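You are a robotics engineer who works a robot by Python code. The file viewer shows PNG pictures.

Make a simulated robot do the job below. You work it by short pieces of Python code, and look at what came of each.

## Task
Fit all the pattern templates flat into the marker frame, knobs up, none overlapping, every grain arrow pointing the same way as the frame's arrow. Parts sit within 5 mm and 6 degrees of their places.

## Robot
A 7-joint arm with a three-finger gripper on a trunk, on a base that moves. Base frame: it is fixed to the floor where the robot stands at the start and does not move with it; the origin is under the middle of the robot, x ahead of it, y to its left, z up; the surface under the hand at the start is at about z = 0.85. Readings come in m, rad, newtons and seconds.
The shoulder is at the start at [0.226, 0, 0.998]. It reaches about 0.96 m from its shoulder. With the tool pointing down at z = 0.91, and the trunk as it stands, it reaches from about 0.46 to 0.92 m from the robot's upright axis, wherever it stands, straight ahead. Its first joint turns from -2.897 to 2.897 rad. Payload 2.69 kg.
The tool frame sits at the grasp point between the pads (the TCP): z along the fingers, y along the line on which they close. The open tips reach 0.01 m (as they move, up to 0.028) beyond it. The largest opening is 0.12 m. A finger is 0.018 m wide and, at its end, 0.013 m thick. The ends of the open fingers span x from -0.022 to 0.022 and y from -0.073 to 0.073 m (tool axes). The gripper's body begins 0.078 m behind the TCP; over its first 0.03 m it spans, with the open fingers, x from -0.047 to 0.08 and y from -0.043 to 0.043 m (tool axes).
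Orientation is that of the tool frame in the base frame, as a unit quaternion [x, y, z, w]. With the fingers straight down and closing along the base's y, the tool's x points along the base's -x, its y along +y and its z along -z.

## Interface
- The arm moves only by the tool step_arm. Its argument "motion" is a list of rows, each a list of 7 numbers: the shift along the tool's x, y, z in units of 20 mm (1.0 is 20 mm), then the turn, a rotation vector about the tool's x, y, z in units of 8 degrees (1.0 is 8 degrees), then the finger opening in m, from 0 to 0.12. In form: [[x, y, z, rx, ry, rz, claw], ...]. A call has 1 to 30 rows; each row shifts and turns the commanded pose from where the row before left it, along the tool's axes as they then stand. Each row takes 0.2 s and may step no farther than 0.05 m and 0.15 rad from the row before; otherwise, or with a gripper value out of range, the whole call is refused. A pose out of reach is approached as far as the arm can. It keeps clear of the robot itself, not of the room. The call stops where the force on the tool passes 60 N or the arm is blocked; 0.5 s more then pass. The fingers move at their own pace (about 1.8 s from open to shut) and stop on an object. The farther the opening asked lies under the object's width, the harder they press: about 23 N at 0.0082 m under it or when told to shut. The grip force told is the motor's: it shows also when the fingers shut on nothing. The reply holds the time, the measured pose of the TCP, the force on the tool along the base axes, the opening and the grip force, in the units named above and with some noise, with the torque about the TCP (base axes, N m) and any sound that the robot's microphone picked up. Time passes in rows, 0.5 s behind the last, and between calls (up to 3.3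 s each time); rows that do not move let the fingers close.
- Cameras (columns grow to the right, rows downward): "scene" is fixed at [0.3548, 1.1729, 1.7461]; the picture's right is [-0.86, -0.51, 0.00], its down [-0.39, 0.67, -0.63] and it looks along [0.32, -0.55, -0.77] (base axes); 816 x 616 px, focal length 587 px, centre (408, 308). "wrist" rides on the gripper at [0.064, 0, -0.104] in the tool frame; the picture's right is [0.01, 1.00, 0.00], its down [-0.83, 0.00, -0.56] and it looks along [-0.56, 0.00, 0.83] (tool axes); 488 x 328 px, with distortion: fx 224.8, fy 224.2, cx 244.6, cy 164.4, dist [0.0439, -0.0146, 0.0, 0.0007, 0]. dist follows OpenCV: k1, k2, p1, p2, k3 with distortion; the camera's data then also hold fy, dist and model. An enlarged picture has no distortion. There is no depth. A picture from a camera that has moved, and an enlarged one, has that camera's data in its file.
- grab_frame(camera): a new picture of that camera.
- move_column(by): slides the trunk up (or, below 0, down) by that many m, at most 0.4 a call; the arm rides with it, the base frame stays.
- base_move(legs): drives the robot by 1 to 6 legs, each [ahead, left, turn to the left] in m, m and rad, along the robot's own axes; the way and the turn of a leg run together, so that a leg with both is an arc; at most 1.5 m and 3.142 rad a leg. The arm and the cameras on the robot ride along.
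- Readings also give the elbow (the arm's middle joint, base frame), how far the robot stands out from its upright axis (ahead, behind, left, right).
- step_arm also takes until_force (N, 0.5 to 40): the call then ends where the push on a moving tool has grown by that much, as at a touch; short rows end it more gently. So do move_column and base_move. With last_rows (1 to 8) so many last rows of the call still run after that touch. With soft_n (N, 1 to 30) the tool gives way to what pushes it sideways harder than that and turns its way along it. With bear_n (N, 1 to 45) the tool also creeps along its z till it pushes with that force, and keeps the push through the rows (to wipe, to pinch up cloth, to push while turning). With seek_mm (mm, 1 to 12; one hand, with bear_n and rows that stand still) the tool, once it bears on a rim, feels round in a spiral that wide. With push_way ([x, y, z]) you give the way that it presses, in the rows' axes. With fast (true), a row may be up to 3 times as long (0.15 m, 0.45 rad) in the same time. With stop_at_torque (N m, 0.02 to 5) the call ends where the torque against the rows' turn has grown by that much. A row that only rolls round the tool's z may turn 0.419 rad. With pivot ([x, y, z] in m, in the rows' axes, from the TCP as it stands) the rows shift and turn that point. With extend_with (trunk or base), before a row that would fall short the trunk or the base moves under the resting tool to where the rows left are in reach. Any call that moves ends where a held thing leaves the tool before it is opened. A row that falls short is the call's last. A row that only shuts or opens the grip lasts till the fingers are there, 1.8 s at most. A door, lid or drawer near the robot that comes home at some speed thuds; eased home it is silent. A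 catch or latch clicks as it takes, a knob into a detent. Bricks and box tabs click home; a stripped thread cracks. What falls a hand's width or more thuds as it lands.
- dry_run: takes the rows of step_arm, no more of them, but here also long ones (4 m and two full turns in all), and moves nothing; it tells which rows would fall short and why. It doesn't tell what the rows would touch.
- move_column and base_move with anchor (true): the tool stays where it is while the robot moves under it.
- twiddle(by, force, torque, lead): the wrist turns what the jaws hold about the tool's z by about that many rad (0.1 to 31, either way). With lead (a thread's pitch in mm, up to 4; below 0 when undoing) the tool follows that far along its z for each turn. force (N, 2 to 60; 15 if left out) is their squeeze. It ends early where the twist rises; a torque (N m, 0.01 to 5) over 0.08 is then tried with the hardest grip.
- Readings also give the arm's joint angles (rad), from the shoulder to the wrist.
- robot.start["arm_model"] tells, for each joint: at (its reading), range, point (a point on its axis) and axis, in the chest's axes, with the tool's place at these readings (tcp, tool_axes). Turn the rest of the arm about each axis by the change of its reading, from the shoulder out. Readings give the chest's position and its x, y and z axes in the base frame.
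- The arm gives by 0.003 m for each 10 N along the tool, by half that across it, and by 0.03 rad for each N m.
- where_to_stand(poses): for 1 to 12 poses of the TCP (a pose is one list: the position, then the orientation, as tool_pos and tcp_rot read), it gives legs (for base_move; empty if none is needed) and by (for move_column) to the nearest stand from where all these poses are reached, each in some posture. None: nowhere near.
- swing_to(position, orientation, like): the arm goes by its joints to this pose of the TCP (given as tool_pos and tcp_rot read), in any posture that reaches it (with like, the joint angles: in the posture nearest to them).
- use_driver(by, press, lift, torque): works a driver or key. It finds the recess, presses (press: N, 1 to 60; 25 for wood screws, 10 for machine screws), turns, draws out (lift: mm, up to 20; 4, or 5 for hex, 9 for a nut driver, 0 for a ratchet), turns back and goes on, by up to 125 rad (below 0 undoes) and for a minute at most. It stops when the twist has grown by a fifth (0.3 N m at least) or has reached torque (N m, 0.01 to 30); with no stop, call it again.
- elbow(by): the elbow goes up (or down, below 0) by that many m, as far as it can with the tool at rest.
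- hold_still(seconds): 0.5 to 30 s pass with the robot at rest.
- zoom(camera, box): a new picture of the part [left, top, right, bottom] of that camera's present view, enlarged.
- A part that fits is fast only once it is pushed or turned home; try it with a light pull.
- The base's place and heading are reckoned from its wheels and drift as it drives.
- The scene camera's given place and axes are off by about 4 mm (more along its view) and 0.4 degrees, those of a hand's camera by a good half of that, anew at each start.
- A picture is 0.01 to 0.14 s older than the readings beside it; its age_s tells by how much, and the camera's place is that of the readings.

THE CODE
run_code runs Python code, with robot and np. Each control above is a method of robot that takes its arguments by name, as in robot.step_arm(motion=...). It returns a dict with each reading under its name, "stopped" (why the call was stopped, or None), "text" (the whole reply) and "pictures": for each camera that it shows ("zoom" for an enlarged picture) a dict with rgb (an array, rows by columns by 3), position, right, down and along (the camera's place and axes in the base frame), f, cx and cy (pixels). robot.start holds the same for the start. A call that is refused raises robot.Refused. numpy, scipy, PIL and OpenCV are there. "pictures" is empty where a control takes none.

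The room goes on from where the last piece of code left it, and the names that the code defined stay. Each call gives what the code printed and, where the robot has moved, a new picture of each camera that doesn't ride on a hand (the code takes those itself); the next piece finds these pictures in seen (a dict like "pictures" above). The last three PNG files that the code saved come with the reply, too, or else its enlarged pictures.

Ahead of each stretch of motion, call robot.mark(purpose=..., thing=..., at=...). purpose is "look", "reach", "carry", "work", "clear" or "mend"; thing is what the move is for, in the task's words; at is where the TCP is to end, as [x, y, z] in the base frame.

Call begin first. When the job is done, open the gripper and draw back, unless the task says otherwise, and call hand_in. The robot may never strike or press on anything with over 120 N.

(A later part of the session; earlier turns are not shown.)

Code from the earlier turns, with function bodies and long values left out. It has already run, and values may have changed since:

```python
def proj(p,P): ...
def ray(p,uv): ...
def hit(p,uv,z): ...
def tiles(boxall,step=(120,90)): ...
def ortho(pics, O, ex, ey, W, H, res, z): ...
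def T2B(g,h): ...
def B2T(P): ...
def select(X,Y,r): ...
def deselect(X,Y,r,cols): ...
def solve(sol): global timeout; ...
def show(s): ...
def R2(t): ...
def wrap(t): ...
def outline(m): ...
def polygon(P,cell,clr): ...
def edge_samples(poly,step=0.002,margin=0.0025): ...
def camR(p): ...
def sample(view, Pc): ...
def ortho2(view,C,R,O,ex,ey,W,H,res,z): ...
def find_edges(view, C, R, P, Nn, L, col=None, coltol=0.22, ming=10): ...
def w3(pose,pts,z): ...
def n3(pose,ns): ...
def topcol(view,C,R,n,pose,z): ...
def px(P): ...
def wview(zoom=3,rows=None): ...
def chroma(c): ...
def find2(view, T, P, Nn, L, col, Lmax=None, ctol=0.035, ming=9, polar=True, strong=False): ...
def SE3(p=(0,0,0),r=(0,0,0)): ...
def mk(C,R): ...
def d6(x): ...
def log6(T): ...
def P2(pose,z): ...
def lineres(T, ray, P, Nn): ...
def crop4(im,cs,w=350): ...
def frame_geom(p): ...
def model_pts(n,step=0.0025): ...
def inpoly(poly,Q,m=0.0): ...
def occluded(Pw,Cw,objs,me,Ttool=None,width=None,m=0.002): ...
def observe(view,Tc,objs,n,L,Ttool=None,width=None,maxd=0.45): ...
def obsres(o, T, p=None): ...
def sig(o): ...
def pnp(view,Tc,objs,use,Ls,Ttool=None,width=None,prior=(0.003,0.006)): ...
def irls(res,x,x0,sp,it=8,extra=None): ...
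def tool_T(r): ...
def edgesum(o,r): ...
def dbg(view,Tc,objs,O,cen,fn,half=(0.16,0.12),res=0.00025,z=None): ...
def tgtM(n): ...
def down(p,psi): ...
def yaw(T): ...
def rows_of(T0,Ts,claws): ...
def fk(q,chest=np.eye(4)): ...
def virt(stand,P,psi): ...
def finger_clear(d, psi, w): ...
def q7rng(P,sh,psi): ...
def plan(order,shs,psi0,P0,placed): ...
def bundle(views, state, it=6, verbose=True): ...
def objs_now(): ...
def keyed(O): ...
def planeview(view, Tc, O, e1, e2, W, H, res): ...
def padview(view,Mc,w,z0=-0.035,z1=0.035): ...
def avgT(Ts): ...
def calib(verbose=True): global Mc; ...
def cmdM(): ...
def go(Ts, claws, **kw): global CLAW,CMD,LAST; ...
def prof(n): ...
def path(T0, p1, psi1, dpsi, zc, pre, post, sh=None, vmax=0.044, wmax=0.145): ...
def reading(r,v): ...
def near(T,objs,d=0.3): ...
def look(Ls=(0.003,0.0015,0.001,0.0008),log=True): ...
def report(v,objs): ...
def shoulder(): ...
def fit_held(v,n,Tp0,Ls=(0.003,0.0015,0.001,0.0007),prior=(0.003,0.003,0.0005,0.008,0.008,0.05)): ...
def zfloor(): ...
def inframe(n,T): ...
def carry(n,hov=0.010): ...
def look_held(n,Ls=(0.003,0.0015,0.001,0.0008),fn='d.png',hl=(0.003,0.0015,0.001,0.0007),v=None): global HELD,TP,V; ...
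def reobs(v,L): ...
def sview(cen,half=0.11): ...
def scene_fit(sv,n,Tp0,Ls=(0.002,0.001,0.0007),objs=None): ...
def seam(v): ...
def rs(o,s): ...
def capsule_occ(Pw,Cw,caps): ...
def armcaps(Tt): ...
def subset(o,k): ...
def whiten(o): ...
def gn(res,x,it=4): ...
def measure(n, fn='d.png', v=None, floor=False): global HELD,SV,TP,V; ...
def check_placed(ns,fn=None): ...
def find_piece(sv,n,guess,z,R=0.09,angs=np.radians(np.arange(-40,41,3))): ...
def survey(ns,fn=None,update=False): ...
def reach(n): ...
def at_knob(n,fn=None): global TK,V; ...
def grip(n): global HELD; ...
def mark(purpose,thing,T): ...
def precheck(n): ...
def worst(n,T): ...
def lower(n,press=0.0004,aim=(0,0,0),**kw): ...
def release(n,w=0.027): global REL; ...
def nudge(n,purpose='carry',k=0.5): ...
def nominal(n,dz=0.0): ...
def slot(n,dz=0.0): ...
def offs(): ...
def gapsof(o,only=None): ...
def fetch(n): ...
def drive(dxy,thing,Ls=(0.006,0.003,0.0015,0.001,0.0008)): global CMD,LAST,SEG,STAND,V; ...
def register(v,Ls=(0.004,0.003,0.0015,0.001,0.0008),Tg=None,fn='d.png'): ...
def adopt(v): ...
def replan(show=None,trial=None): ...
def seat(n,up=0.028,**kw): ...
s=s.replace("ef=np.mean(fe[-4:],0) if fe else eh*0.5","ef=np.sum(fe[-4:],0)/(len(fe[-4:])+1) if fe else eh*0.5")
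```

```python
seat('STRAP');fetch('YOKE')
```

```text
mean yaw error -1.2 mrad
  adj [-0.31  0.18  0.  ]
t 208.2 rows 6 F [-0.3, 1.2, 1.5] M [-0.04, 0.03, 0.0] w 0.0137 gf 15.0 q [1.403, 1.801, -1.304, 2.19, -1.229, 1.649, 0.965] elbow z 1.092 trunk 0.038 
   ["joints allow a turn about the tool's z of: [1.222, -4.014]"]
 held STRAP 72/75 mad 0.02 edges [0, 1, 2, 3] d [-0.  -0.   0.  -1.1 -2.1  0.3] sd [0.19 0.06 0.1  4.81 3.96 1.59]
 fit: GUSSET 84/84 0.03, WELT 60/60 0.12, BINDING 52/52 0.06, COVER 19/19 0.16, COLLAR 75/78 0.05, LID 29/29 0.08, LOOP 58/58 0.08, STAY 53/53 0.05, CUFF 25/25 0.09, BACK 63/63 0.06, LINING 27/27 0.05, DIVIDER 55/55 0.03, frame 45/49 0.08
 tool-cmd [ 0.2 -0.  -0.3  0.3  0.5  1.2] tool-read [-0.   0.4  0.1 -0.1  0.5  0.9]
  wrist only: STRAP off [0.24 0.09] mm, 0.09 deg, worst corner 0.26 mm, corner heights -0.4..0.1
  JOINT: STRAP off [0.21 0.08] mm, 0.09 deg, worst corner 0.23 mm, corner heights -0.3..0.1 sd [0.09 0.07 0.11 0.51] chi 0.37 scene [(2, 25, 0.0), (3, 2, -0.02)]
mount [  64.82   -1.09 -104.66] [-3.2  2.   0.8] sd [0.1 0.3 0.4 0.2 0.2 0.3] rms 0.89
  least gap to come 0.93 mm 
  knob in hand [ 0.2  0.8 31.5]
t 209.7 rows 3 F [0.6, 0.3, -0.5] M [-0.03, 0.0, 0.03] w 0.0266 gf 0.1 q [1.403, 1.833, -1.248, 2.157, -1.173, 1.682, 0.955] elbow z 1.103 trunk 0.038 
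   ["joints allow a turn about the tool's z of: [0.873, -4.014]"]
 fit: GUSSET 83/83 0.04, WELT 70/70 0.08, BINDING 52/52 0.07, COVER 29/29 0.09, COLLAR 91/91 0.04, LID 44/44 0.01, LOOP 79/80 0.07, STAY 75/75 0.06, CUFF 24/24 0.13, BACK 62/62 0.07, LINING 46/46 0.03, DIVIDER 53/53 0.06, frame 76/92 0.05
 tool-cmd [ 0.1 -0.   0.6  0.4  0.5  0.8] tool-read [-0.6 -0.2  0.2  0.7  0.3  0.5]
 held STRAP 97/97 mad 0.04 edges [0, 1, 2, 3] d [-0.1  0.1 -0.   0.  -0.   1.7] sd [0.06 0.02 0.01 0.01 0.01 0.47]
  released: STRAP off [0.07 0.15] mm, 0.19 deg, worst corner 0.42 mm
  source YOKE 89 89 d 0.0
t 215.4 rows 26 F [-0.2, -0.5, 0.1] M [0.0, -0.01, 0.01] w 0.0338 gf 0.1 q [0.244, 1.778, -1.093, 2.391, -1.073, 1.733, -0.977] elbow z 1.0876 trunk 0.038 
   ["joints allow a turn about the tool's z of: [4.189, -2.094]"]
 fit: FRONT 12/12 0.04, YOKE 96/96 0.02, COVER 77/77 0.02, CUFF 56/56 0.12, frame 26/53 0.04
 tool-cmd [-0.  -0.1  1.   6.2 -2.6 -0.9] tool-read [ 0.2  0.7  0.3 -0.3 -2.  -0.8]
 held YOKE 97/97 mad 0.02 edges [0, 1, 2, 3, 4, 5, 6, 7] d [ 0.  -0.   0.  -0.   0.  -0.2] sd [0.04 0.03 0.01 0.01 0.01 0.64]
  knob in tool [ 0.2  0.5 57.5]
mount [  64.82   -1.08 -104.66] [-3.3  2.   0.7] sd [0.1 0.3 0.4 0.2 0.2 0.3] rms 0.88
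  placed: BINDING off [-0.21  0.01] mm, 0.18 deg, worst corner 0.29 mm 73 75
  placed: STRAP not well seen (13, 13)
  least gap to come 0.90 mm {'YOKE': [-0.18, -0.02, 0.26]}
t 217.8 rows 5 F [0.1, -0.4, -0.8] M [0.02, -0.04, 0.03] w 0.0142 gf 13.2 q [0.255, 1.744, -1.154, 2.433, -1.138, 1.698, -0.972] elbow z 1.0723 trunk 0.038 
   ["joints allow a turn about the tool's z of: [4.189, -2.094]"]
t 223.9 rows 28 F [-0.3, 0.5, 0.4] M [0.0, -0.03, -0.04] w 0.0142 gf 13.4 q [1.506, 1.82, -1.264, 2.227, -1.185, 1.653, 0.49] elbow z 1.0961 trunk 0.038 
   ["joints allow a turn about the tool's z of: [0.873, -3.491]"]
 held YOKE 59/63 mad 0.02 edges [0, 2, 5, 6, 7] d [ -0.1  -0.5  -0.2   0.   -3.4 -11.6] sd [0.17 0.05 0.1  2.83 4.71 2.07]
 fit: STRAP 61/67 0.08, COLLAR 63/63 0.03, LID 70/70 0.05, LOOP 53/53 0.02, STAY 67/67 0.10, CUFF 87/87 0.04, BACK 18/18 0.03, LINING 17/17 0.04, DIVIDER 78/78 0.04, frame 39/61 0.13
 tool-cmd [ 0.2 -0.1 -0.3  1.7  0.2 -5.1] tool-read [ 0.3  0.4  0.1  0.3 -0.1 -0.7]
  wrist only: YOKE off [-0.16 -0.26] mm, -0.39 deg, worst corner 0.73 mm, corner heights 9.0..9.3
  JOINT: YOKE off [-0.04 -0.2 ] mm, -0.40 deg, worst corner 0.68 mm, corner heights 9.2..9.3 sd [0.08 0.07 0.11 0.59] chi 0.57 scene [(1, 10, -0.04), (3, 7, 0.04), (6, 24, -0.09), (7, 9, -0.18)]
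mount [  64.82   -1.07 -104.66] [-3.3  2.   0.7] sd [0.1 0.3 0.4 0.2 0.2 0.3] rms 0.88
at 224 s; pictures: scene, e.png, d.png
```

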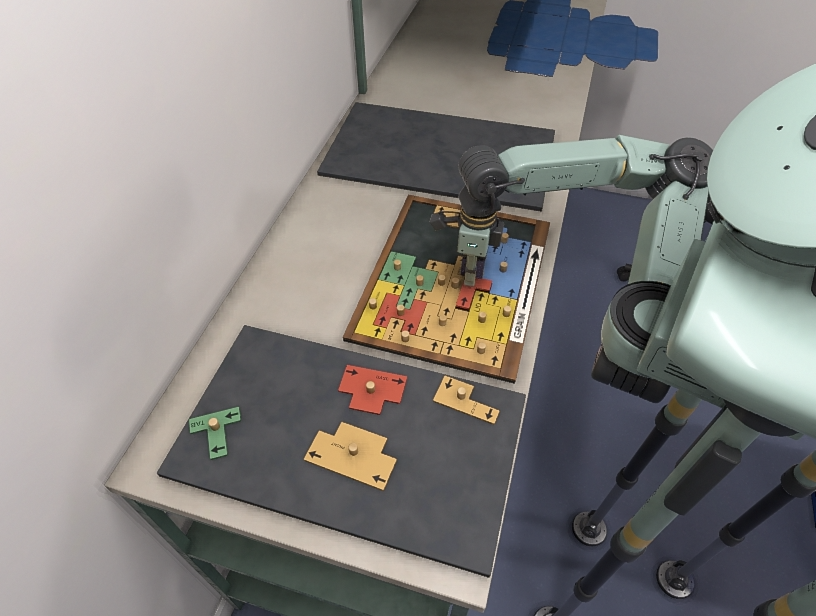

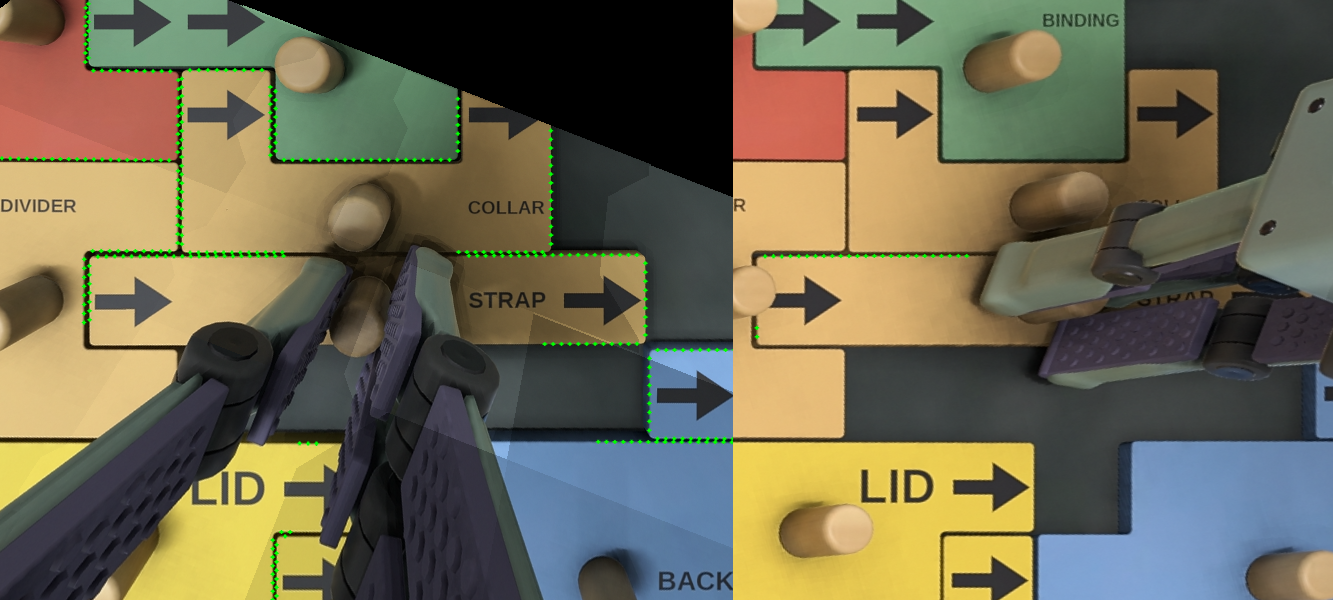

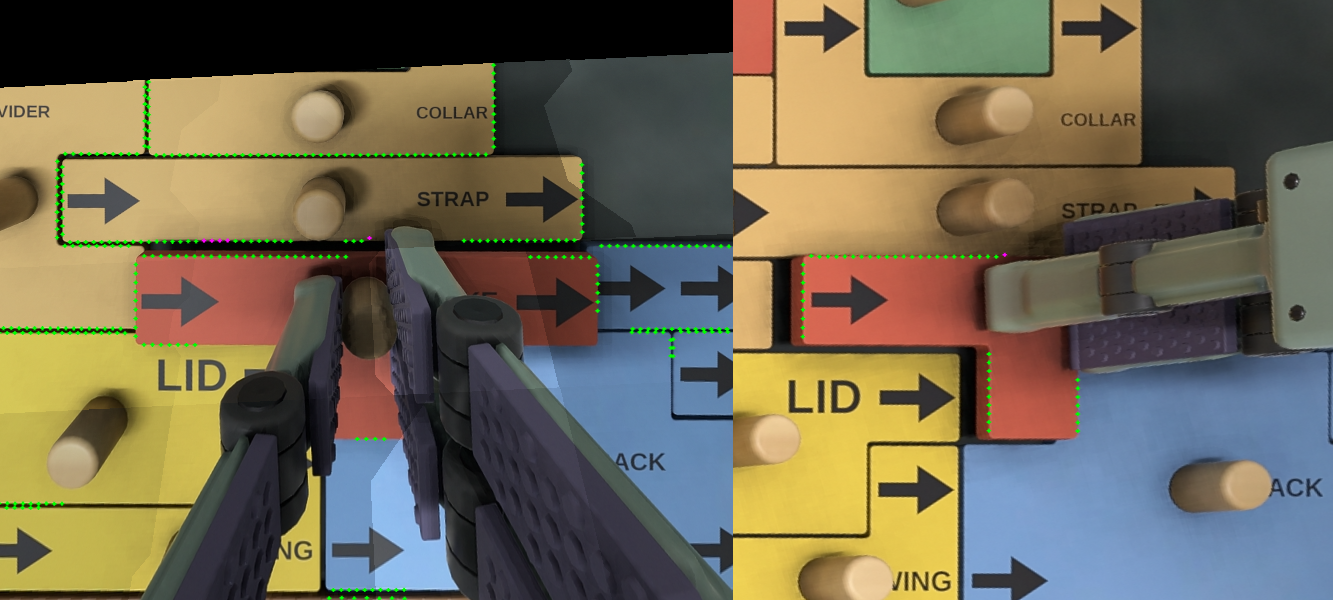

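```python
s=open('lib15.py').read()
s=s.replace("+0.6*(wrap(yaw(Tt)-yaw(T0))-ym);","+0.8*(wrap(yaw(Tt)-yaw(T0))-ym);dy+=np.clip(dy*0.3,-0.0012,0.0012);")
open('lib15.py','w').write(s);exec(s)
seat('YOKE');fetch('TAB')
```

```text
mean yaw error -1.0 mrad
  adj [-0.04  0.04  0.  ]
t 225.3 rows 6 F [0.0, 0.0, 3.9] M [0.0, 0.05, 0.02] w 0.0142 gf 13.2 q [1.508, 1.81, -1.283, 2.241, -1.206, 1.641, 0.487] elbow z 1.0933 trunk 0.038 
   ["joints allow a turn about the tool's z of: [0.873, -3.491]"]
 held YOKE 48/58 mad 0.01 edges [2, 5, 6, 7] d [-0.  -0.  -0.1  0.7  1.9 -1.3] sd [0.2  0.05 0.1  2.89 5.54 2.24]
 fit: STRAP 102/103 0.05, COLLAR 61/61 0.03, LID 77/80 0.02, LOOP 44/44 0.02, STAY 69/69 0.10, CUFF 74/74 0.05, BACK 20/20 0.04, LINING 17/17 0.03, DIVIDER 83/83 0.05, frame 25/42 0.15
 tool-cmd [-0.3 -0.4 -1.4  2.   0.  -0.7] tool-read [-0.7  0.   0.1  1.6 -1.3 -1.3]
  wrist only: YOKE off [-0.33 -0.57] mm, 0.02 deg, worst corner 0.59 mm, corner heights -0.0..0.4
  JOINT: YOKE off [-0.28 -0.43] mm, 0.01 deg, worst corner 0.44 mm, corner heights 0.1..0.6 sd [0.08 0.07 0.1  0.58] chi 0.39 scene [(1, 10, -0.09), (3, 7, 0.15), (6, 24, 0.02), (7, 9, -0.09)]
mount [  64.82   -1.08 -104.66] [-3.3  2.   0.7] sd [0.1 0.3 0.4 0.2 0.2 0.3] rms 0.88
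  least gap to come 0.90 mm 
  knob in hand [-0.4  0.9 31.5]
t 227.2 rows 3 F [0.1, 0.4, 1.2] M [0.01, 0.01, 0.01] w 0.0269 gf 0.1 q [1.506, 1.84, -1.225, 2.206, -1.15, 1.676, 0.475] elbow z 1.1048 trunk 0.038 
   ["joints allow a turn about the tool's z of: [0.698, -3.491]"]
 fit: WELT 12/12 0.05, STRAP 68/68 0.10, COLLAR 64/64 0.03, LID 80/80 0.06, LOOP 51/51 0.08, STAY 78/78 0.06, CUFF 103/103 0.06, BACK 39/39 0.05, LINING 18/18 0.05, DIVIDER 100/100 0.04, frame 73/96 0.11
 tool-cmd [-0.4  0.   0.4  1.2  1.5 -0.2] tool-read [-0.8  0.1  0.6 -0.   0.5 -1.7]
 held YOKE 86/86 mad 0.04 edges [0, 1, 2, 3, 5, 6, 7] d [-0.4 -0.2 -0.   0.  -0.  -1.5] sd [0.05 0.03 0.01 0.01 0.01 0.65]
  released: YOKE off [-0.68 -0.59] mm, -0.07 deg, worst corner 0.73 mm
  source TAB 91 91 d 0.0
t 230.8 rows 15 F [-0.2, -0.1, 0.3] M [0.02, 0.01, -0.01] w 0.0339 gf 0.1 q [-0.216, 1.841, -1.609, 0.754, -1.353, 1.744, -0.049] elbow z 1.0931 trunk 0.038 
   ["joints allow a turn about the tool's z of: [3.142, -2.967]"]
 fit: TAB 55/55 0.01
 tool-cmd [ 0.2 -0.3  0.   5.7 -3.6  0.1] tool-read [ 1.3  0.1  0.2 -0.2 -0.8 -0.2]
 held TAB 55/55 mad 0.01 edges [0, 1, 3, 4, 7] d [-0.  0. -0.  0. -0. -0.] sd [0.05 0.05 0.01 0.01 0.01 1.35]
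  knob in tool [ 0.1  0.6 58.5]
mount [  64.82   -1.07 -104.67] [-3.3  2.   0.6] sd [0.1 0.3 0.4 0.2 0.2 0.3] rms 0.88
  placed: STRAP not well seen (12, 12)
  placed: YOKE not well seen (14, 14)
  least gap to come 0.90 mm {'TAB': [-0.05, -0.41, 0.35]}
t 233.0 rows 5 F [-1.3, -0.6, -0.3] M [0.01, -0.03, -0.02] w 0.0135 gf 15.7 q [-0.188, 1.808, -1.618, 0.815, -1.361, 1.7, -0.021] elbow z 1.0813 trunk 0.038 
   ["joints allow a turn about the tool's z of: [2.967, -2.967]"]
t 237.8 rows 22 F [0.8, 0.1, -0.8] M [0.01, -0.01, -0.02] w 0.0135 gf 14.9 q [1.222, 1.89, -1.463, 1.77, -1.236, 1.607, 1.686] elbow z 1.1119 trunk 0.038 
   ["joints allow a turn about the tool's z of: [1.396, -4.712]"]
 held TAB 48/49 mad 0.03 edges [0, 1, 3, 4, 7] d [ 0.1 -0.1 -0.3 -1.8 -2.  13.2] sd [0.13 0.07 0.21 5.   3.29 2.88]
 fit: GUSSET 11/11 0.11, BINDING 10/10 0.01, STRAP 22/22 0.03, YOKE 32/32 0.13, COLLAR 9/10 0.08, LOOP 10/10 0.00, STAY 53/53 0.03, PATCH 7/7 0.09, BACK 33/33 0.05, frame 49/49 0.12
 tool-cmd [-0.  -0.3 -0.4  2.8 -0.9 -1.4] tool-read [-0.  -0.3 -0.6  0.3  0.7 -1.2]
  wrist only: TAB off [-0.04  0.26] mm, 0.83 deg, worst corner 0.87 mm, corner heights 9.1..9.3
  JOINT: TAB off [0.02 0.17] mm, 0.92 deg, worst corner 0.87 mm, corner heights 9.1..9.2 sd [0.07 0.06 0.1  0.76] chi 0.57 scene [(0, 9, -0.03), (1, 21, 0.08), (2, 10, -0.1), (3, 9, -0.07), (7, 9, 0.01)]
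mount [  64.82   -1.07 -104.66] [-3.3  2.   0.6] sd [0.1 0.3 0.4 0.2 0.2 0.3] rms 0.87
at 238 s; pictures: scene, e.png, d.png
```

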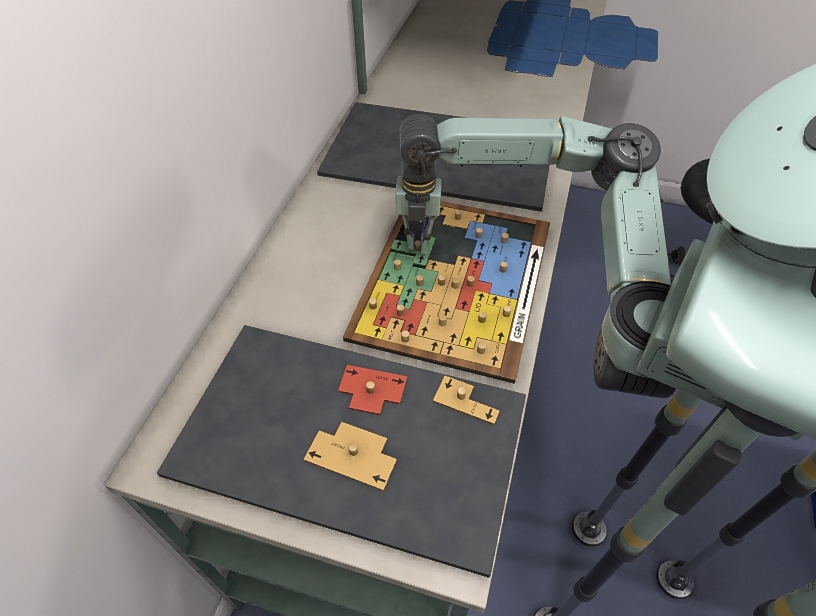

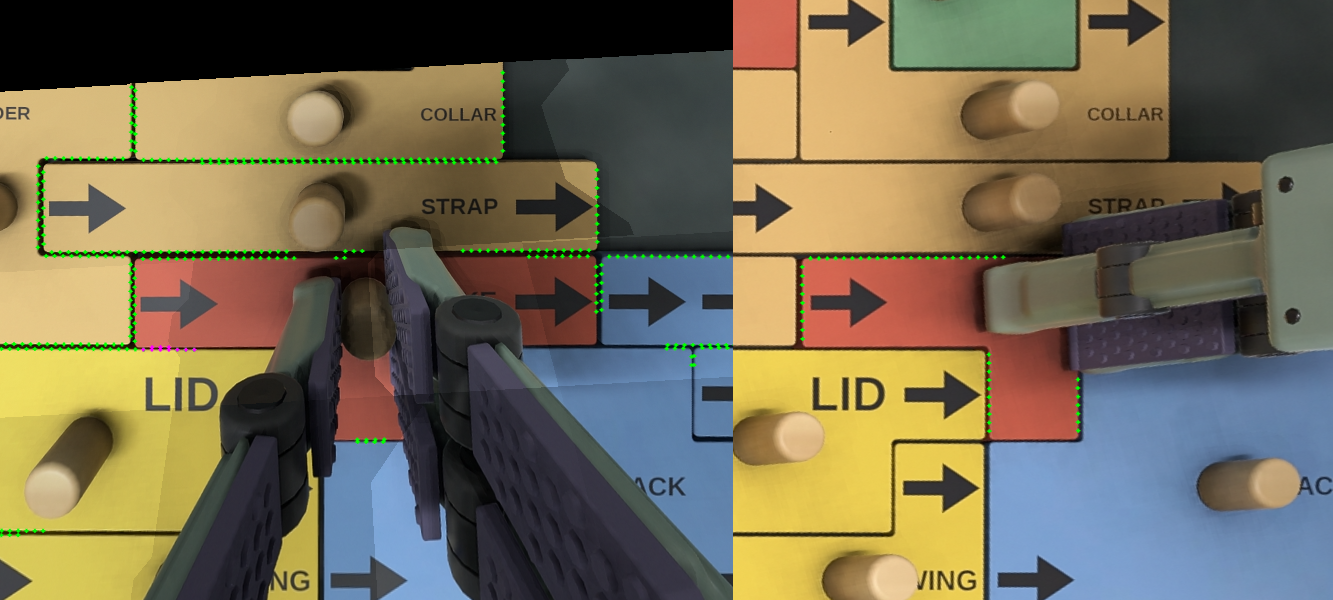

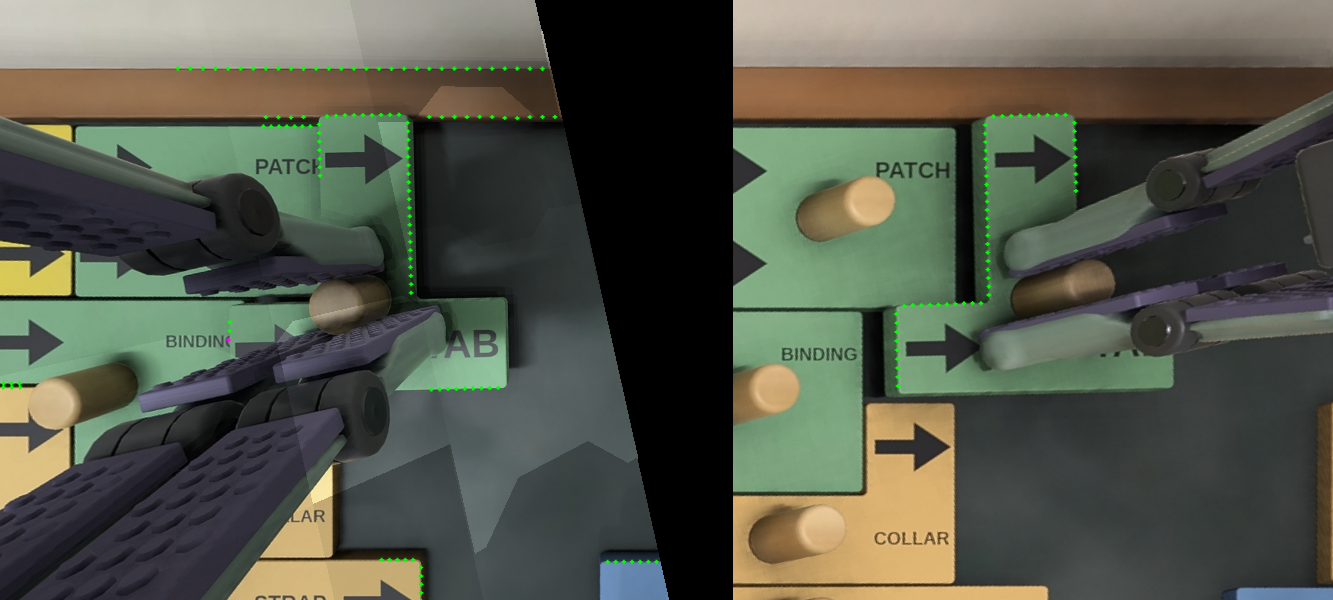

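```python
seat('TAB');fetch('BASE')
```

```text
mean yaw error -0.9 mrad
  adj [0.15 0.07 0.  ]
t 239.4 rows 6 F [-0.5, -1.3, 3.0] M [0.05, 0.02, 0.02] w 0.0135 gf 14.9 q [1.223, 1.881, -1.477, 1.78, -1.246, 1.593, 1.707] elbow z 1.1106 trunk 0.038 
   ["joints allow a turn about the tool's z of: [1.396, -4.712]"]
 held TAB 49/49 mad 0.01 edges [0, 1, 3, 4, 7] d [-0.   0.1  0.  -1.4  1.8 -0.3] sd [0.11 0.06 0.18 4.58 3.06 2.6 ]
 fit: BINDING 8/8 0.04, STRAP 22/22 0.05, YOKE 32/32 0.13, STAY 48/48 0.03, PATCH 11/11 0.05, BACK 31/31 0.04, frame 56/56 0.11
 tool-cmd [-0.   0.6 -1.   3.3 -0.6  0.6] tool-read [ 0.3  0.1  0.4 -1.1  0.2  1.3]
  wrist only: TAB off [ 0.06 -0.61] mm, -0.09 deg, worst corner 0.67 mm, corner heights -0.2..0.0
  JOINT: TAB off [ 0.18 -0.62] mm, -0.07 deg, worst corner 0.67 mm, corner heights -0.3..0.0 sd [0.07 0.06 0.09 0.76] chi 0.65 scene [(0, 9, 0.04), (1, 21, -0.01), (2, 10, -0.0), (3, 9, -0.05), (7, 9, 0.01)]
mount [  64.82   -1.07 -104.66] [-3.3  2.   0.6] sd [0.1 0.3 0.4 0.2 0.2 0.3] rms 0.87
  least gap to come 0.73 mm 
  knob in hand [ 0.1  0.9 31.7]
t 240.9 rows 3 F [-0.3, 0.1, 0.3] M [0.03, -0.02, 0.03] w 0.0266 gf 0.1 q [1.22, 1.916, -1.44, 1.749, -1.208, 1.628, 1.693] elbow z 1.1224 trunk 0.038 
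   ["joints allow a turn about the tool's z of: [1.396, -4.712]"]
 fit: GUSSET 38/41 0.14, BINDING 33/33 0.05, STRAP 20/20 0.02, YOKE 31/31 0.12, COLLAR 8/8 0.07, LOOP 22/22 0.03, STAY 59/59 0.04, PATCH 49/49 0.02, FACING 10/10 0.08, BACK 46/46 0.03, DIVIDER 12/12 0.06, frame 61/61 0.06
 tool-cmd [-0.1 -0.1 -0.3  4.6 -0.2  0.8] tool-read [ 0.1 -0.   0.1  0.4  0.9  0.8]
 held TAB 53/53 mad 0.03 edges [0, 1, 3, 4, 7] d [ 0.   0.  -0.  -0.   0.   0.6] sd [0.05 0.05 0.01 0.01 0.01 1.45]
  released: TAB off [ 0.23 -0.58] mm, -0.03 deg, worst corner 0.61 mm
  source BASE 113 113 d 0.0
t 243.4 rows 10 F [0.2, -0.2, -0.4] M [0.0, 0.0, 0.03] w 0.0342 gf 0.0 q [0.586, 1.904, -1.335, 1.995, -1.168, 1.639, 1.562] elbow z 1.1248 trunk 0.038 
   ["joints allow a turn about the tool's z of: [1.571, -4.538]"]
 fit: GUSSET 31/31 0.05, WELT 100/100 0.05, FRONT 68/68 0.03, BASE 67/67 0.02, LID 39/39 0.08, FACING 17/17 0.01, CUFF 38/38 0.09, DIVIDER 59/59 0.04, frame 31/58 0.07
 tool-cmd [ 0.6 -0.1  0.2 -4.5 -2.7 -0.1] tool-read [-0.7 -0.9  0.1 -1.4  0.3 -1.6]
 held BASE 67/67 mad 0.03 edges [1, 2, 3, 4, 5, 6, 7] d [-0.1  0.  -0.   0.   0.   0.1] sd [0.05 0.03 0.01 0.01 0.01 0.94]
  knob in tool [-0.4 -0.1 58.3]
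mount [  64.82   -1.08 -104.66] [-3.3  2.   0.6] sd [0.1 0.3 0.4 0.2 0.2 0.2] rms 0.87
  placed: YOKE off [-0.74 -0.54] mm, 0.01 deg, worst corner 0.74 mm 82 92
  placed: TAB not well seen None
  least gap to come 0.75 mm {'BASE': [-0.35, -0.4, 0.06]}
t 245.7 rows 5 F [0.0, -0.8, 0.6] M [0.02, -0.01, 0.02] w 0.0139 gf 14.8 q [0.586, 1.869, -1.379, 2.026, -1.216, 1.606, 1.576] elbow z 1.1103 trunk 0.038 
   ["joints allow a turn about the tool's z of: [1.571, -4.538]"]
t 249.6 rows 18 F [0.3, -0.7, -0.2] M [0.0, 0.03, -0.06] w 0.0139 gf 14.9 q [1.435, 1.805, -1.367, 1.895, -1.281, 1.681, -0.902] elbow z 1.0875 trunk 0.038 
   ["joints allow a turn about the tool's z of: [1.396, -2.094]"]
 held BASE 54/54 mad 0.01 edges [1, 2, 3, 4, 5, 7] d [ 0.3 -0.   0.4  1.3  1.9 -2.2] sd [0.08 0.05 0.15 4.5  3.95 1.37]
 fit: TAB 29/29 0.05, STRAP 41/41 0.02, YOKE 61/61 0.04, COLLAR 9/9 0.03, LOOP 13/17 0.04, FLAP 15/15 0.05, STAY 27/27 0.08, BACK 104/104 0.05, frame 112/119 0.14
 tool-cmd [-0.4  0.1 -0.3 -2.6  3.7  1. ] tool-read [-0.1  0.1 -0.4 -2.4  2.3  1.4]
  wrist only: BASE off [0.69 0.07] mm, -0.19 deg, worst corner 0.84 mm, corner heights 9.4..10.2
  JOINT: BASE off [0.65 0.02] mm, -0.11 deg, worst corner 0.73 mm, corner heights 9.4..10.1 sd [0.1  0.06 0.13 0.6 ] chi 0.64 scene [(0, 20, -0.07), (2, 10, -0.03), (4, 5, -0.04), (7, 31, -0.02)]
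mount [  64.81   -1.09 -104.66] [-3.2  2.   0.6] sd [0.1 0.3 0.4 0.2 0.2 0.2] rms 0.87
at 250 s; pictures: scene, e.png, d.png
```

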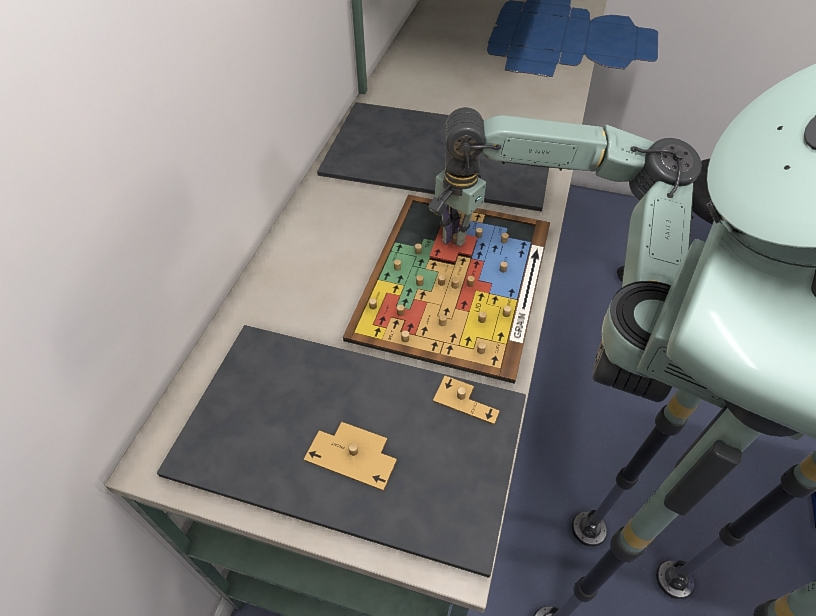

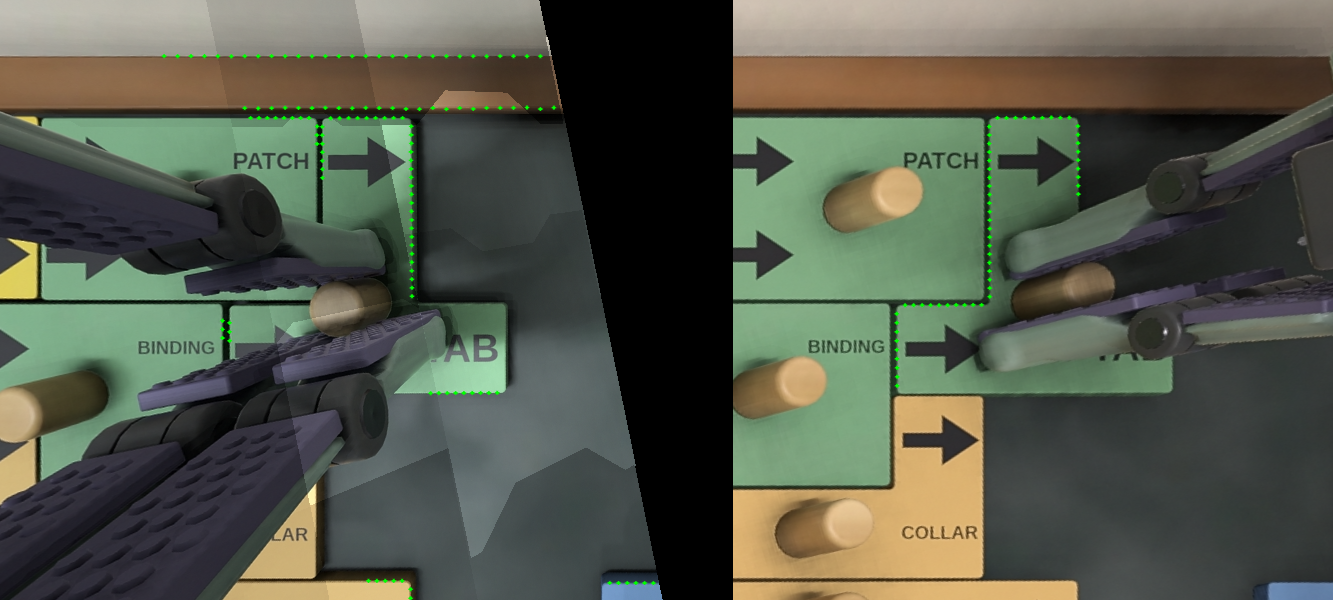

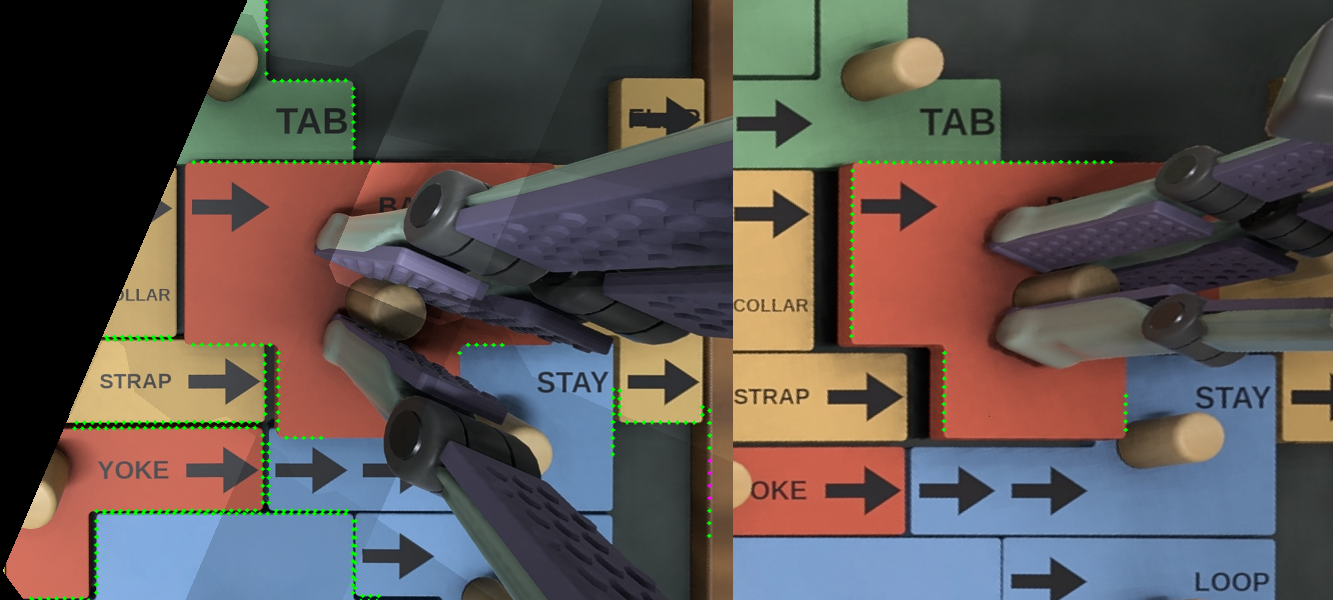

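```python
seat('BASE');fetch('FRONT')
```

```text
mean yaw error -0.7 mrad
  adj [ 0.14 -0.26  0.  ]
t 251.0 rows 6 F [0.9, -0.6, 1.7] M [-0.01, 0.03, 0.0] w 0.0132 gf 15.0 q [1.436, 1.794, -1.381, 1.908, -1.295, 1.669, -0.897] elbow z 1.084 trunk 0.038 
   ["joints allow a turn about the tool's z of: [1.571, -2.094]"]
 held BASE 53/53 mad 0.01 edges [1, 2, 3, 4, 5, 7] d [ 0.1 -0.  -0.  -1.3  1.  -1.4] sd [0.08 0.05 0.14 4.49 4.   1.4 ]
 fit: TAB 30/30 0.06, STRAP 54/54 0.05, YOKE 59/59 0.05, COLLAR 29/29 0.02, LOOP 9/11 0.02, FLAP 17/17 0.05, STAY 40/40 0.08, BACK 96/96 0.06, frame 73/90 0.14
 tool-cmd [ 0.1 -0.3 -1.5 -3.4  3.9  2.8] tool-read [ 0.4  0.  -0.4 -1.6  2.4  0.5]
  wrist only: BASE off [-0.28 -0.06] mm, -0.19 deg, worst corner 0.41 mm, corner heights 0.1..0.8
  JOINT: BASE off [-0.32 -0.13] mm, -0.11 deg, worst corner 0.40 mm, corner heights 0.1..0.8 sd [0.1  0.06 0.11 0.61] chi 0.51 scene [(0, 20, -0.07), (2, 10, -0.07), (4, 5, 0.03), (7, 30, 0.01)]
mount [  64.81   -1.08 -104.66] [-3.2  2.   0.7] sd [0.1 0.3 0.4 0.2 0.2 0.2] rms 0.87
  least gap to come 1.15 mm 
  knob in hand [-0.3  0.8 31.1]
t 252.5 rows 3 F [-0.7, 0.2, 0.0] M [0.0, 0.03, 0.01] w 0.0267 gf 0.1 q [1.433, 1.827, -1.337, 1.876, -1.253, 1.705, -0.906] elbow z 1.0978 trunk 0.038 
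   ["joints allow a turn about the tool's z of: [1.222, -2.094]"]
 fit: TAB 34/34 0.03, STRAP 54/54 0.04, YOKE 68/68 0.03, COLLAR 29/29 0.02, LID 4/4 0.10, LOOP 5/5 0.05, FLAP 26/26 0.02, STAY 42/42 0.05, BACK 102/102 0.03, LINING 5/5 0.12, frame 140/145 0.11
 tool-cmd [-0.  -0.5 -0.5 -2.3  3.2  3.5] tool-read [ 0.4 -0.3  0.5  0.2  1.9  1.8]
 held BASE 61/61 mad 0.01 edges [1, 2, 3, 4, 5, 6, 7] d [-0.2 -0.  -0.  -0.   0.  -1.3] sd [0.08 0.03 0.01 0.01 0.01 0.93]
  released: BASE off [-0.48 -0.13] mm, -0.18 deg, worst corner 0.61 mm
  source FRONT 136 136 d 0.0
t 255.8 rows 14 F [-0.1, -0.2, 0.2] M [-0.01, -0.01, -0.02] w 0.034 gf 0.0 q [0.262, 1.897, -1.374, 1.892, -1.199, 1.648, -1.105] elbow z 1.1202 trunk 0.038 
   ["joints allow a turn about the tool's z of: [4.189, -1.92]"]
 fit: WELT 29/35 0.14, FRONT 80/80 0.01, COVER 5/5 0.19, frame 11/44 0.42
 tool-cmd [-0.4  0.1  0.4  1.7 -1.7 -1.3] tool-read [-0.1  0.4 -0.3 -0.1  1.1 -0.5]
 held FRONT 80/80 mad 0.01 edges [0, 1, 3, 4, 5, 7] d [-0.  -0.   0.  -0.  -0.   0.1] sd [0.04 0.03 0.01 0.01 0.01 0.7 ]
  knob in tool [ 0.5  0.  58.1]
mount [  64.81   -1.09 -104.67] [-3.2  2.1  0.7] sd [0.1 0.3 0.4 0.2 0.2 0.2] rms 0.87
  placed: TAB not well seen None
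  placed: BASE not well seen (14, 14)
  least gap to come 1.15 mm {'FRONT': [0.11, -0.14, 0.23]}
t 258.0 rows 5 F [0.0, -0.2, -0.2] M [0.02, -0.01, 0.01] w 0.0137 gf 13.6 q [0.267, 1.868, -1.414, 1.925, -1.241, 1.609, -1.091] elbow z 1.1074 trunk 0.038 
   ["joints allow a turn about the tool's z of: [4.189, -1.92]"]
t 262.4 rows 20 F [0.6, -0.1, -1.5] M [-0.02, -0.03, 0.01] w 0.0137 gf 13.4 q [1.204, 1.787, -1.433, 1.545, -1.36, 1.714, -0.923] elbow z 1.082 trunk 0.038 
   ["joints allow a turn about the tool's z of: [4.014, -2.094]"]
 held FRONT 59/59 mad 0.01 edges [0, 1, 3, 4, 7] d [  0.2  -0.    0.   -0.9   0.7 -11. ] sd [0.06 0.06 0.16 4.75 2.63 1.57]
 fit: TAB 23/23 0.06, BASE 96/96 0.06, STRAP 22/22 0.09, YOKE 8/8 0.01, COLLAR 24/24 0.07, LOOP 69/70 0.10, FLAP 8/8 0.02, STAY 70/70 0.04, BACK 58/58 0.07, frame 47/48 0.05
 tool-cmd [ 0.1 -0.7  0.5  0.2 -3.6 -1.7] tool-read [ 0.5  0.2 -0.4  0.7 -0.6 -1.8]
  wrist only: FRONT off [-0.07 -0.57] mm, -0.54 deg, worst corner 1.22 mm, corner heights 8.3..8.7
  JOINT: FRONT off [-0.1 -0.6] mm, -0.52 deg, worst corner 1.24 mm, corner heights 8.2..8.7 sd [0.08 0.07 0.11 0.57] chi 0.40 scene [(0, 17, -0.02), (2, 10, 0.03), (4, 6, -0.07), (7, 36, -0.04)]
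mount [  64.81   -1.08 -104.67] [-3.2  2.1  0.6] sd [0.1 0.3 0.4 0.2 0.2 0.2] rms 0.87
at 262 s; pictures: scene, e.png, d.png
```

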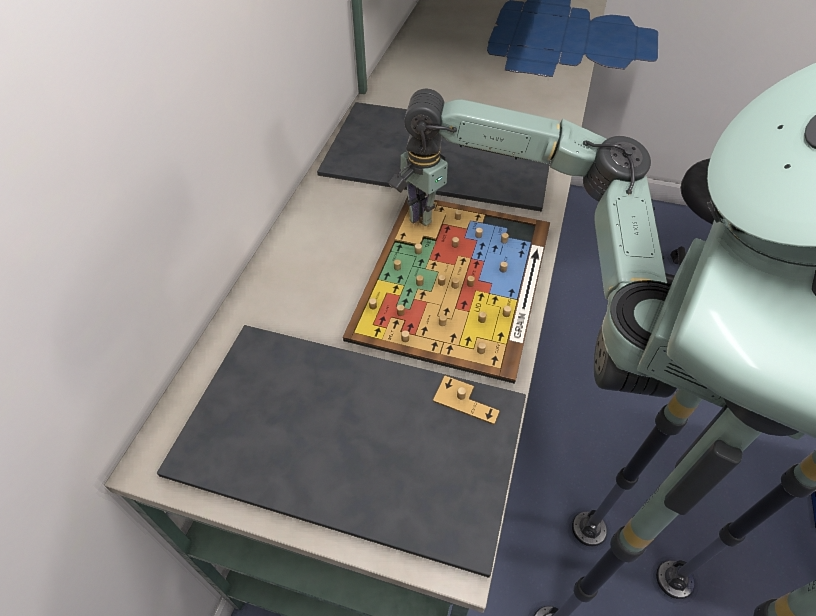

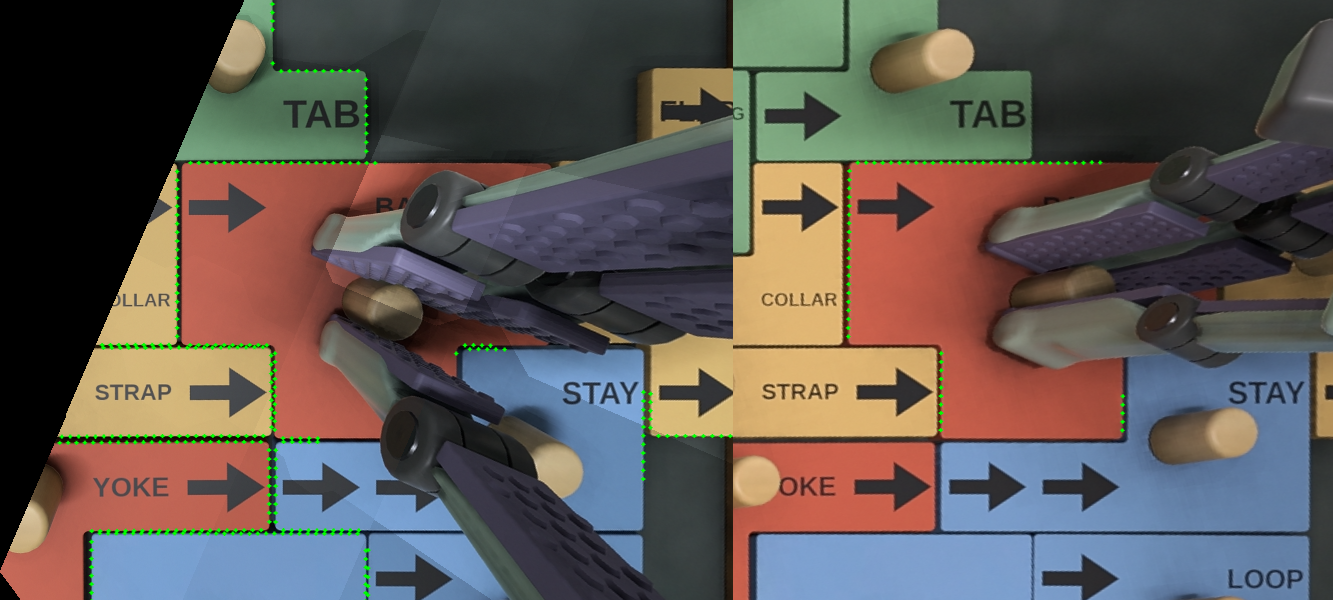

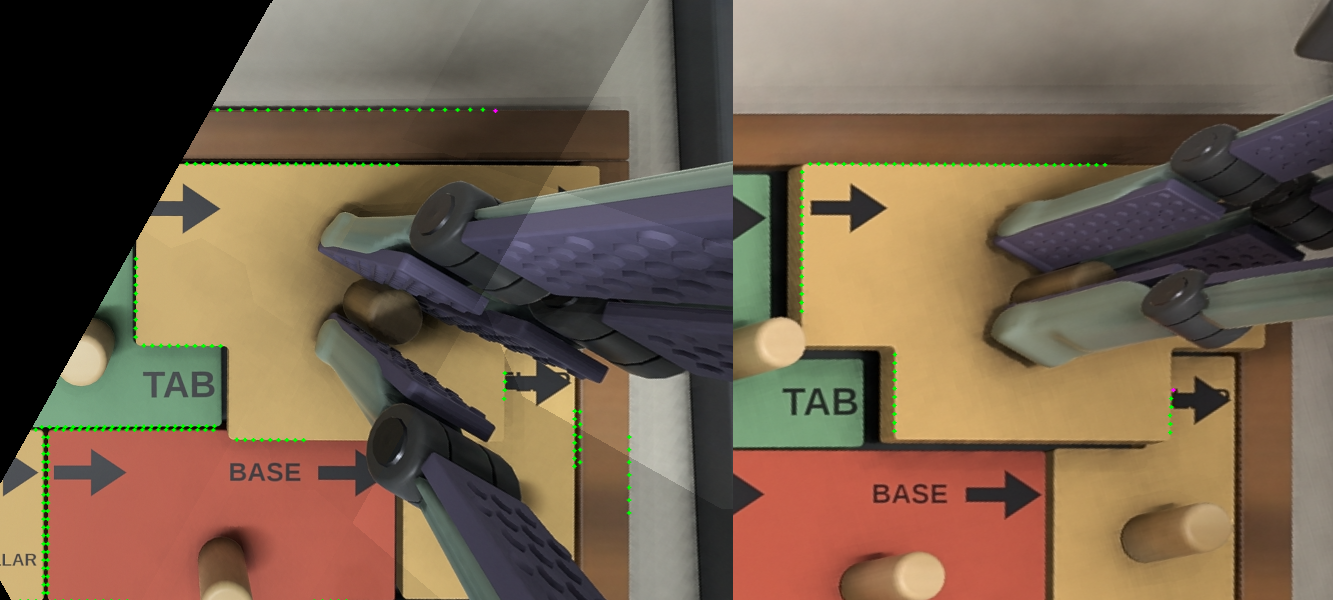

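```python
seat('FRONT');fetch('COVER')
```

```text
mean yaw error -0.6 mrad
  adj [-0.22  0.15  0.  ]
t 263.9 rows 6 F [0.2, 1.6, 0.7] M [0.03, 0.02, 0.0] w 0.0137 gf 13.4 q [1.203, 1.775, -1.442, 1.548, -1.37, 1.703, -0.932] elbow z 1.0756 trunk 0.038 
   ["joints allow a turn about the tool's z of: [4.014, -2.094]"]
 held FRONT 59/59 mad 0.01 edges [0, 1, 3, 4, 7] d [ 0.  -0.   0.1 -1.5 -0.2 -0.6] sd [0.06 0.06 0.15 4.5  2.54 1.53]
 fit: TAB 42/42 0.07, BASE 106/106 0.05, STRAP 16/16 0.10, YOKE 4/4 0.01, COLLAR 20/20 0.05, LOOP 67/69 0.11, FLAP 11/11 0.06, STAY 70/70 0.05, BACK 50/50 0.04, frame 47/47 0.08
 tool-cmd [ 0.3 -0.1 -0.6  0.3 -3.2  1.8] tool-read [-0.3 -0.2 -0.4  0.8  0.5 -0.4]
  wrist only: FRONT off [-0.08  0.37] mm, -0.05 deg, worst corner 0.43 mm, corner heights 0.1..0.6
  JOINT: FRONT off [-0.07  0.33] mm, -0.06 deg, worst corner 0.40 mm, corner heights 0.1..0.4 sd [0.07 0.07 0.1  0.56] chi 0.38 scene [(0, 16, 0.01), (2, 10, 0.08), (4, 6, -0.1), (7, 36, 0.0)]
mount [  64.81   -1.09 -104.67] [-3.2  2.1  0.6] sd [0.1 0.3 0.4 0.2 0.2 0.2] rms 0.86
  least gap to come 1.18 mm 
  knob in hand [-0.3  0.8 31.6]
t 265.6 rows 3 F [-0.2, 0.3, -0.5] M [0.0, 0.02, 0.01] w 0.0272 gf 0.2 q [1.196, 1.812, -1.41, 1.517, -1.339, 1.74, -0.941] elbow z 1.0884 trunk 0.038 
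   ["joints allow a turn about the tool's z of: [4.014, -2.094]"]
 fit: TAB 41/42 0.07, BASE 108/108 0.07, STRAP 35/35 0.04, YOKE 22/22 0.02, COLLAR 31/31 0.06, LOOP 51/51 0.05, FLAP 32/32 0.01, STAY 70/70 0.06, BACK 70/70 0.04, frame 63/63 0.05
 tool-cmd [ 0.5 -0.6 -0.5 -0.6 -3.   1.2] tool-read [-0.4 -0.6  0.1  0.8 -0.5 -1.2]
 held FRONT 75/75 mad 0.03 edges [0, 1, 3, 4, 5, 7] d [ 0.1  0.1 -0.   0.   0.   0.7] sd [0.05 0.04 0.01 0.01 0.01 0.93]
  released: FRONT off [0.02 0.4 ] mm, -0.02 deg, worst corner 0.42 mm
  source COVER 104 104 d 0.0
t 268.5 rows 12 F [0.0, -0.1, 0.8] M [0.03, -0.02, 0.0] w 0.0341 gf 0.0 q [0.885, 1.934, -1.084, 2.459, -0.976, 1.573, 0.372] elbow z 1.14 trunk 0.038 
   ["joints allow a turn about the tool's z of: [2.793, -3.491]"]
 fit: GUSSET 58/58 0.04, WELT 54/54 0.14, COVER 66/66 0.03, CUFF 38/38 0.02, LINING 11/11 0.04, DIVIDER 29/29 0.03, frame 65/87 0.08
 tool-cmd [-0.5 -0.6  1.4 -3.3 -2.5  2.4] tool-read [-0.4  0.2  0.1 -1.8 -0.2 -0.7]
 held COVER 66/66 mad 0.01 edges [0, 1, 2, 3, 4, 5] d [ 0. -0.  0. -0. -0.  0.] sd [0.03 0.04 0.01 0.01 0.01 1.38]
  knob in tool [ 0.7  0.4 57.1]
mount [  64.81   -1.1  -104.66] [-3.2  2.1  0.6] sd [0.1 0.3 0.4 0.2 0.2 0.2] rms 0.87
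  placed: BASE off [-0.42 -0.15] mm, -0.19 deg, worst corner 0.55 mm 80 80
  placed: FRONT off [0.17 0.42] mm, -0.05 deg, worst corner 0.48 mm 110 110
  least gap to come 1.18 mm {'COVER': [-0.32, -0.06, -0.04]}
t 270.3 rows 5 F [0.0, -0.4, 0.3] M [0.02, -0.01, 0.01] w 0.0134 gf 15.7 q [0.881, 1.915, -1.155, 2.496, -1.04, 1.529, 0.384] elbow z 1.1321 trunk 0.038 
   ["joints allow a turn about the tool's z of: [2.618, -3.491]"]
t 276.3 rows 28 F [0.0, 0.4, 0.1] M [-0.01, -0.02, 0.01] w 0.0134 gf 15.6 q [1.782, 1.92, -1.429, 1.93, -1.194, 1.576, 1.902] elbow z 1.1251 trunk 0.038 
   ["joints allow a turn about the tool's z of: [0.349, -4.887]"]
 held COVER 69/69 mad 0.02 edges [0, 2, 3, 4, 5] d [-0.1 -0.2 -0.3 -1.2  0.9 15. ] sd [0.07 0.06 0.22 4.61 4.19 1.47]
 fit: FRONT 47/47 0.04, BASE 9/9 0.16, STRAP 6/6 0.06, YOKE 22/22 0.09, LOOP 8/8 0.07, FLAP 51/51 0.04, STAY 36/36 0.05, BACK 24/24 0.06, frame 76/80 0.14
 tool-cmd [-0.3 -0.1  0.2 -1.  -0.3  3.8] tool-read [-0.9 -0.3 -0.  -1.7  0.2 -0.3]
  wrist only: COVER off [-0.46 -0.09] mm, 0.61 deg, worst corner 1.20 mm, corner heights 8.4..8.6
  JOINT: COVER off [-0.25 -0.07] mm, 0.62 deg, worst corner 1.00 mm, corner heights 8.5..8.7 sd [0.07 0.05 0.09 0.36] chi 0.37 scene [(0, 9, -0.06), (1, 18, -0.06), (2, 8, 0.13), (3, 18, 0.08), (4, 20, 0.07), (5, 19, 0.16)]
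mount [  64.8    -1.1  -104.65] [-3.2  2.1  0.6] sd [0.1 0.3 0.4 0.2 0.2 0.2] rms 0.86
at 276 s; pictures: scene, e.png, d.png
```

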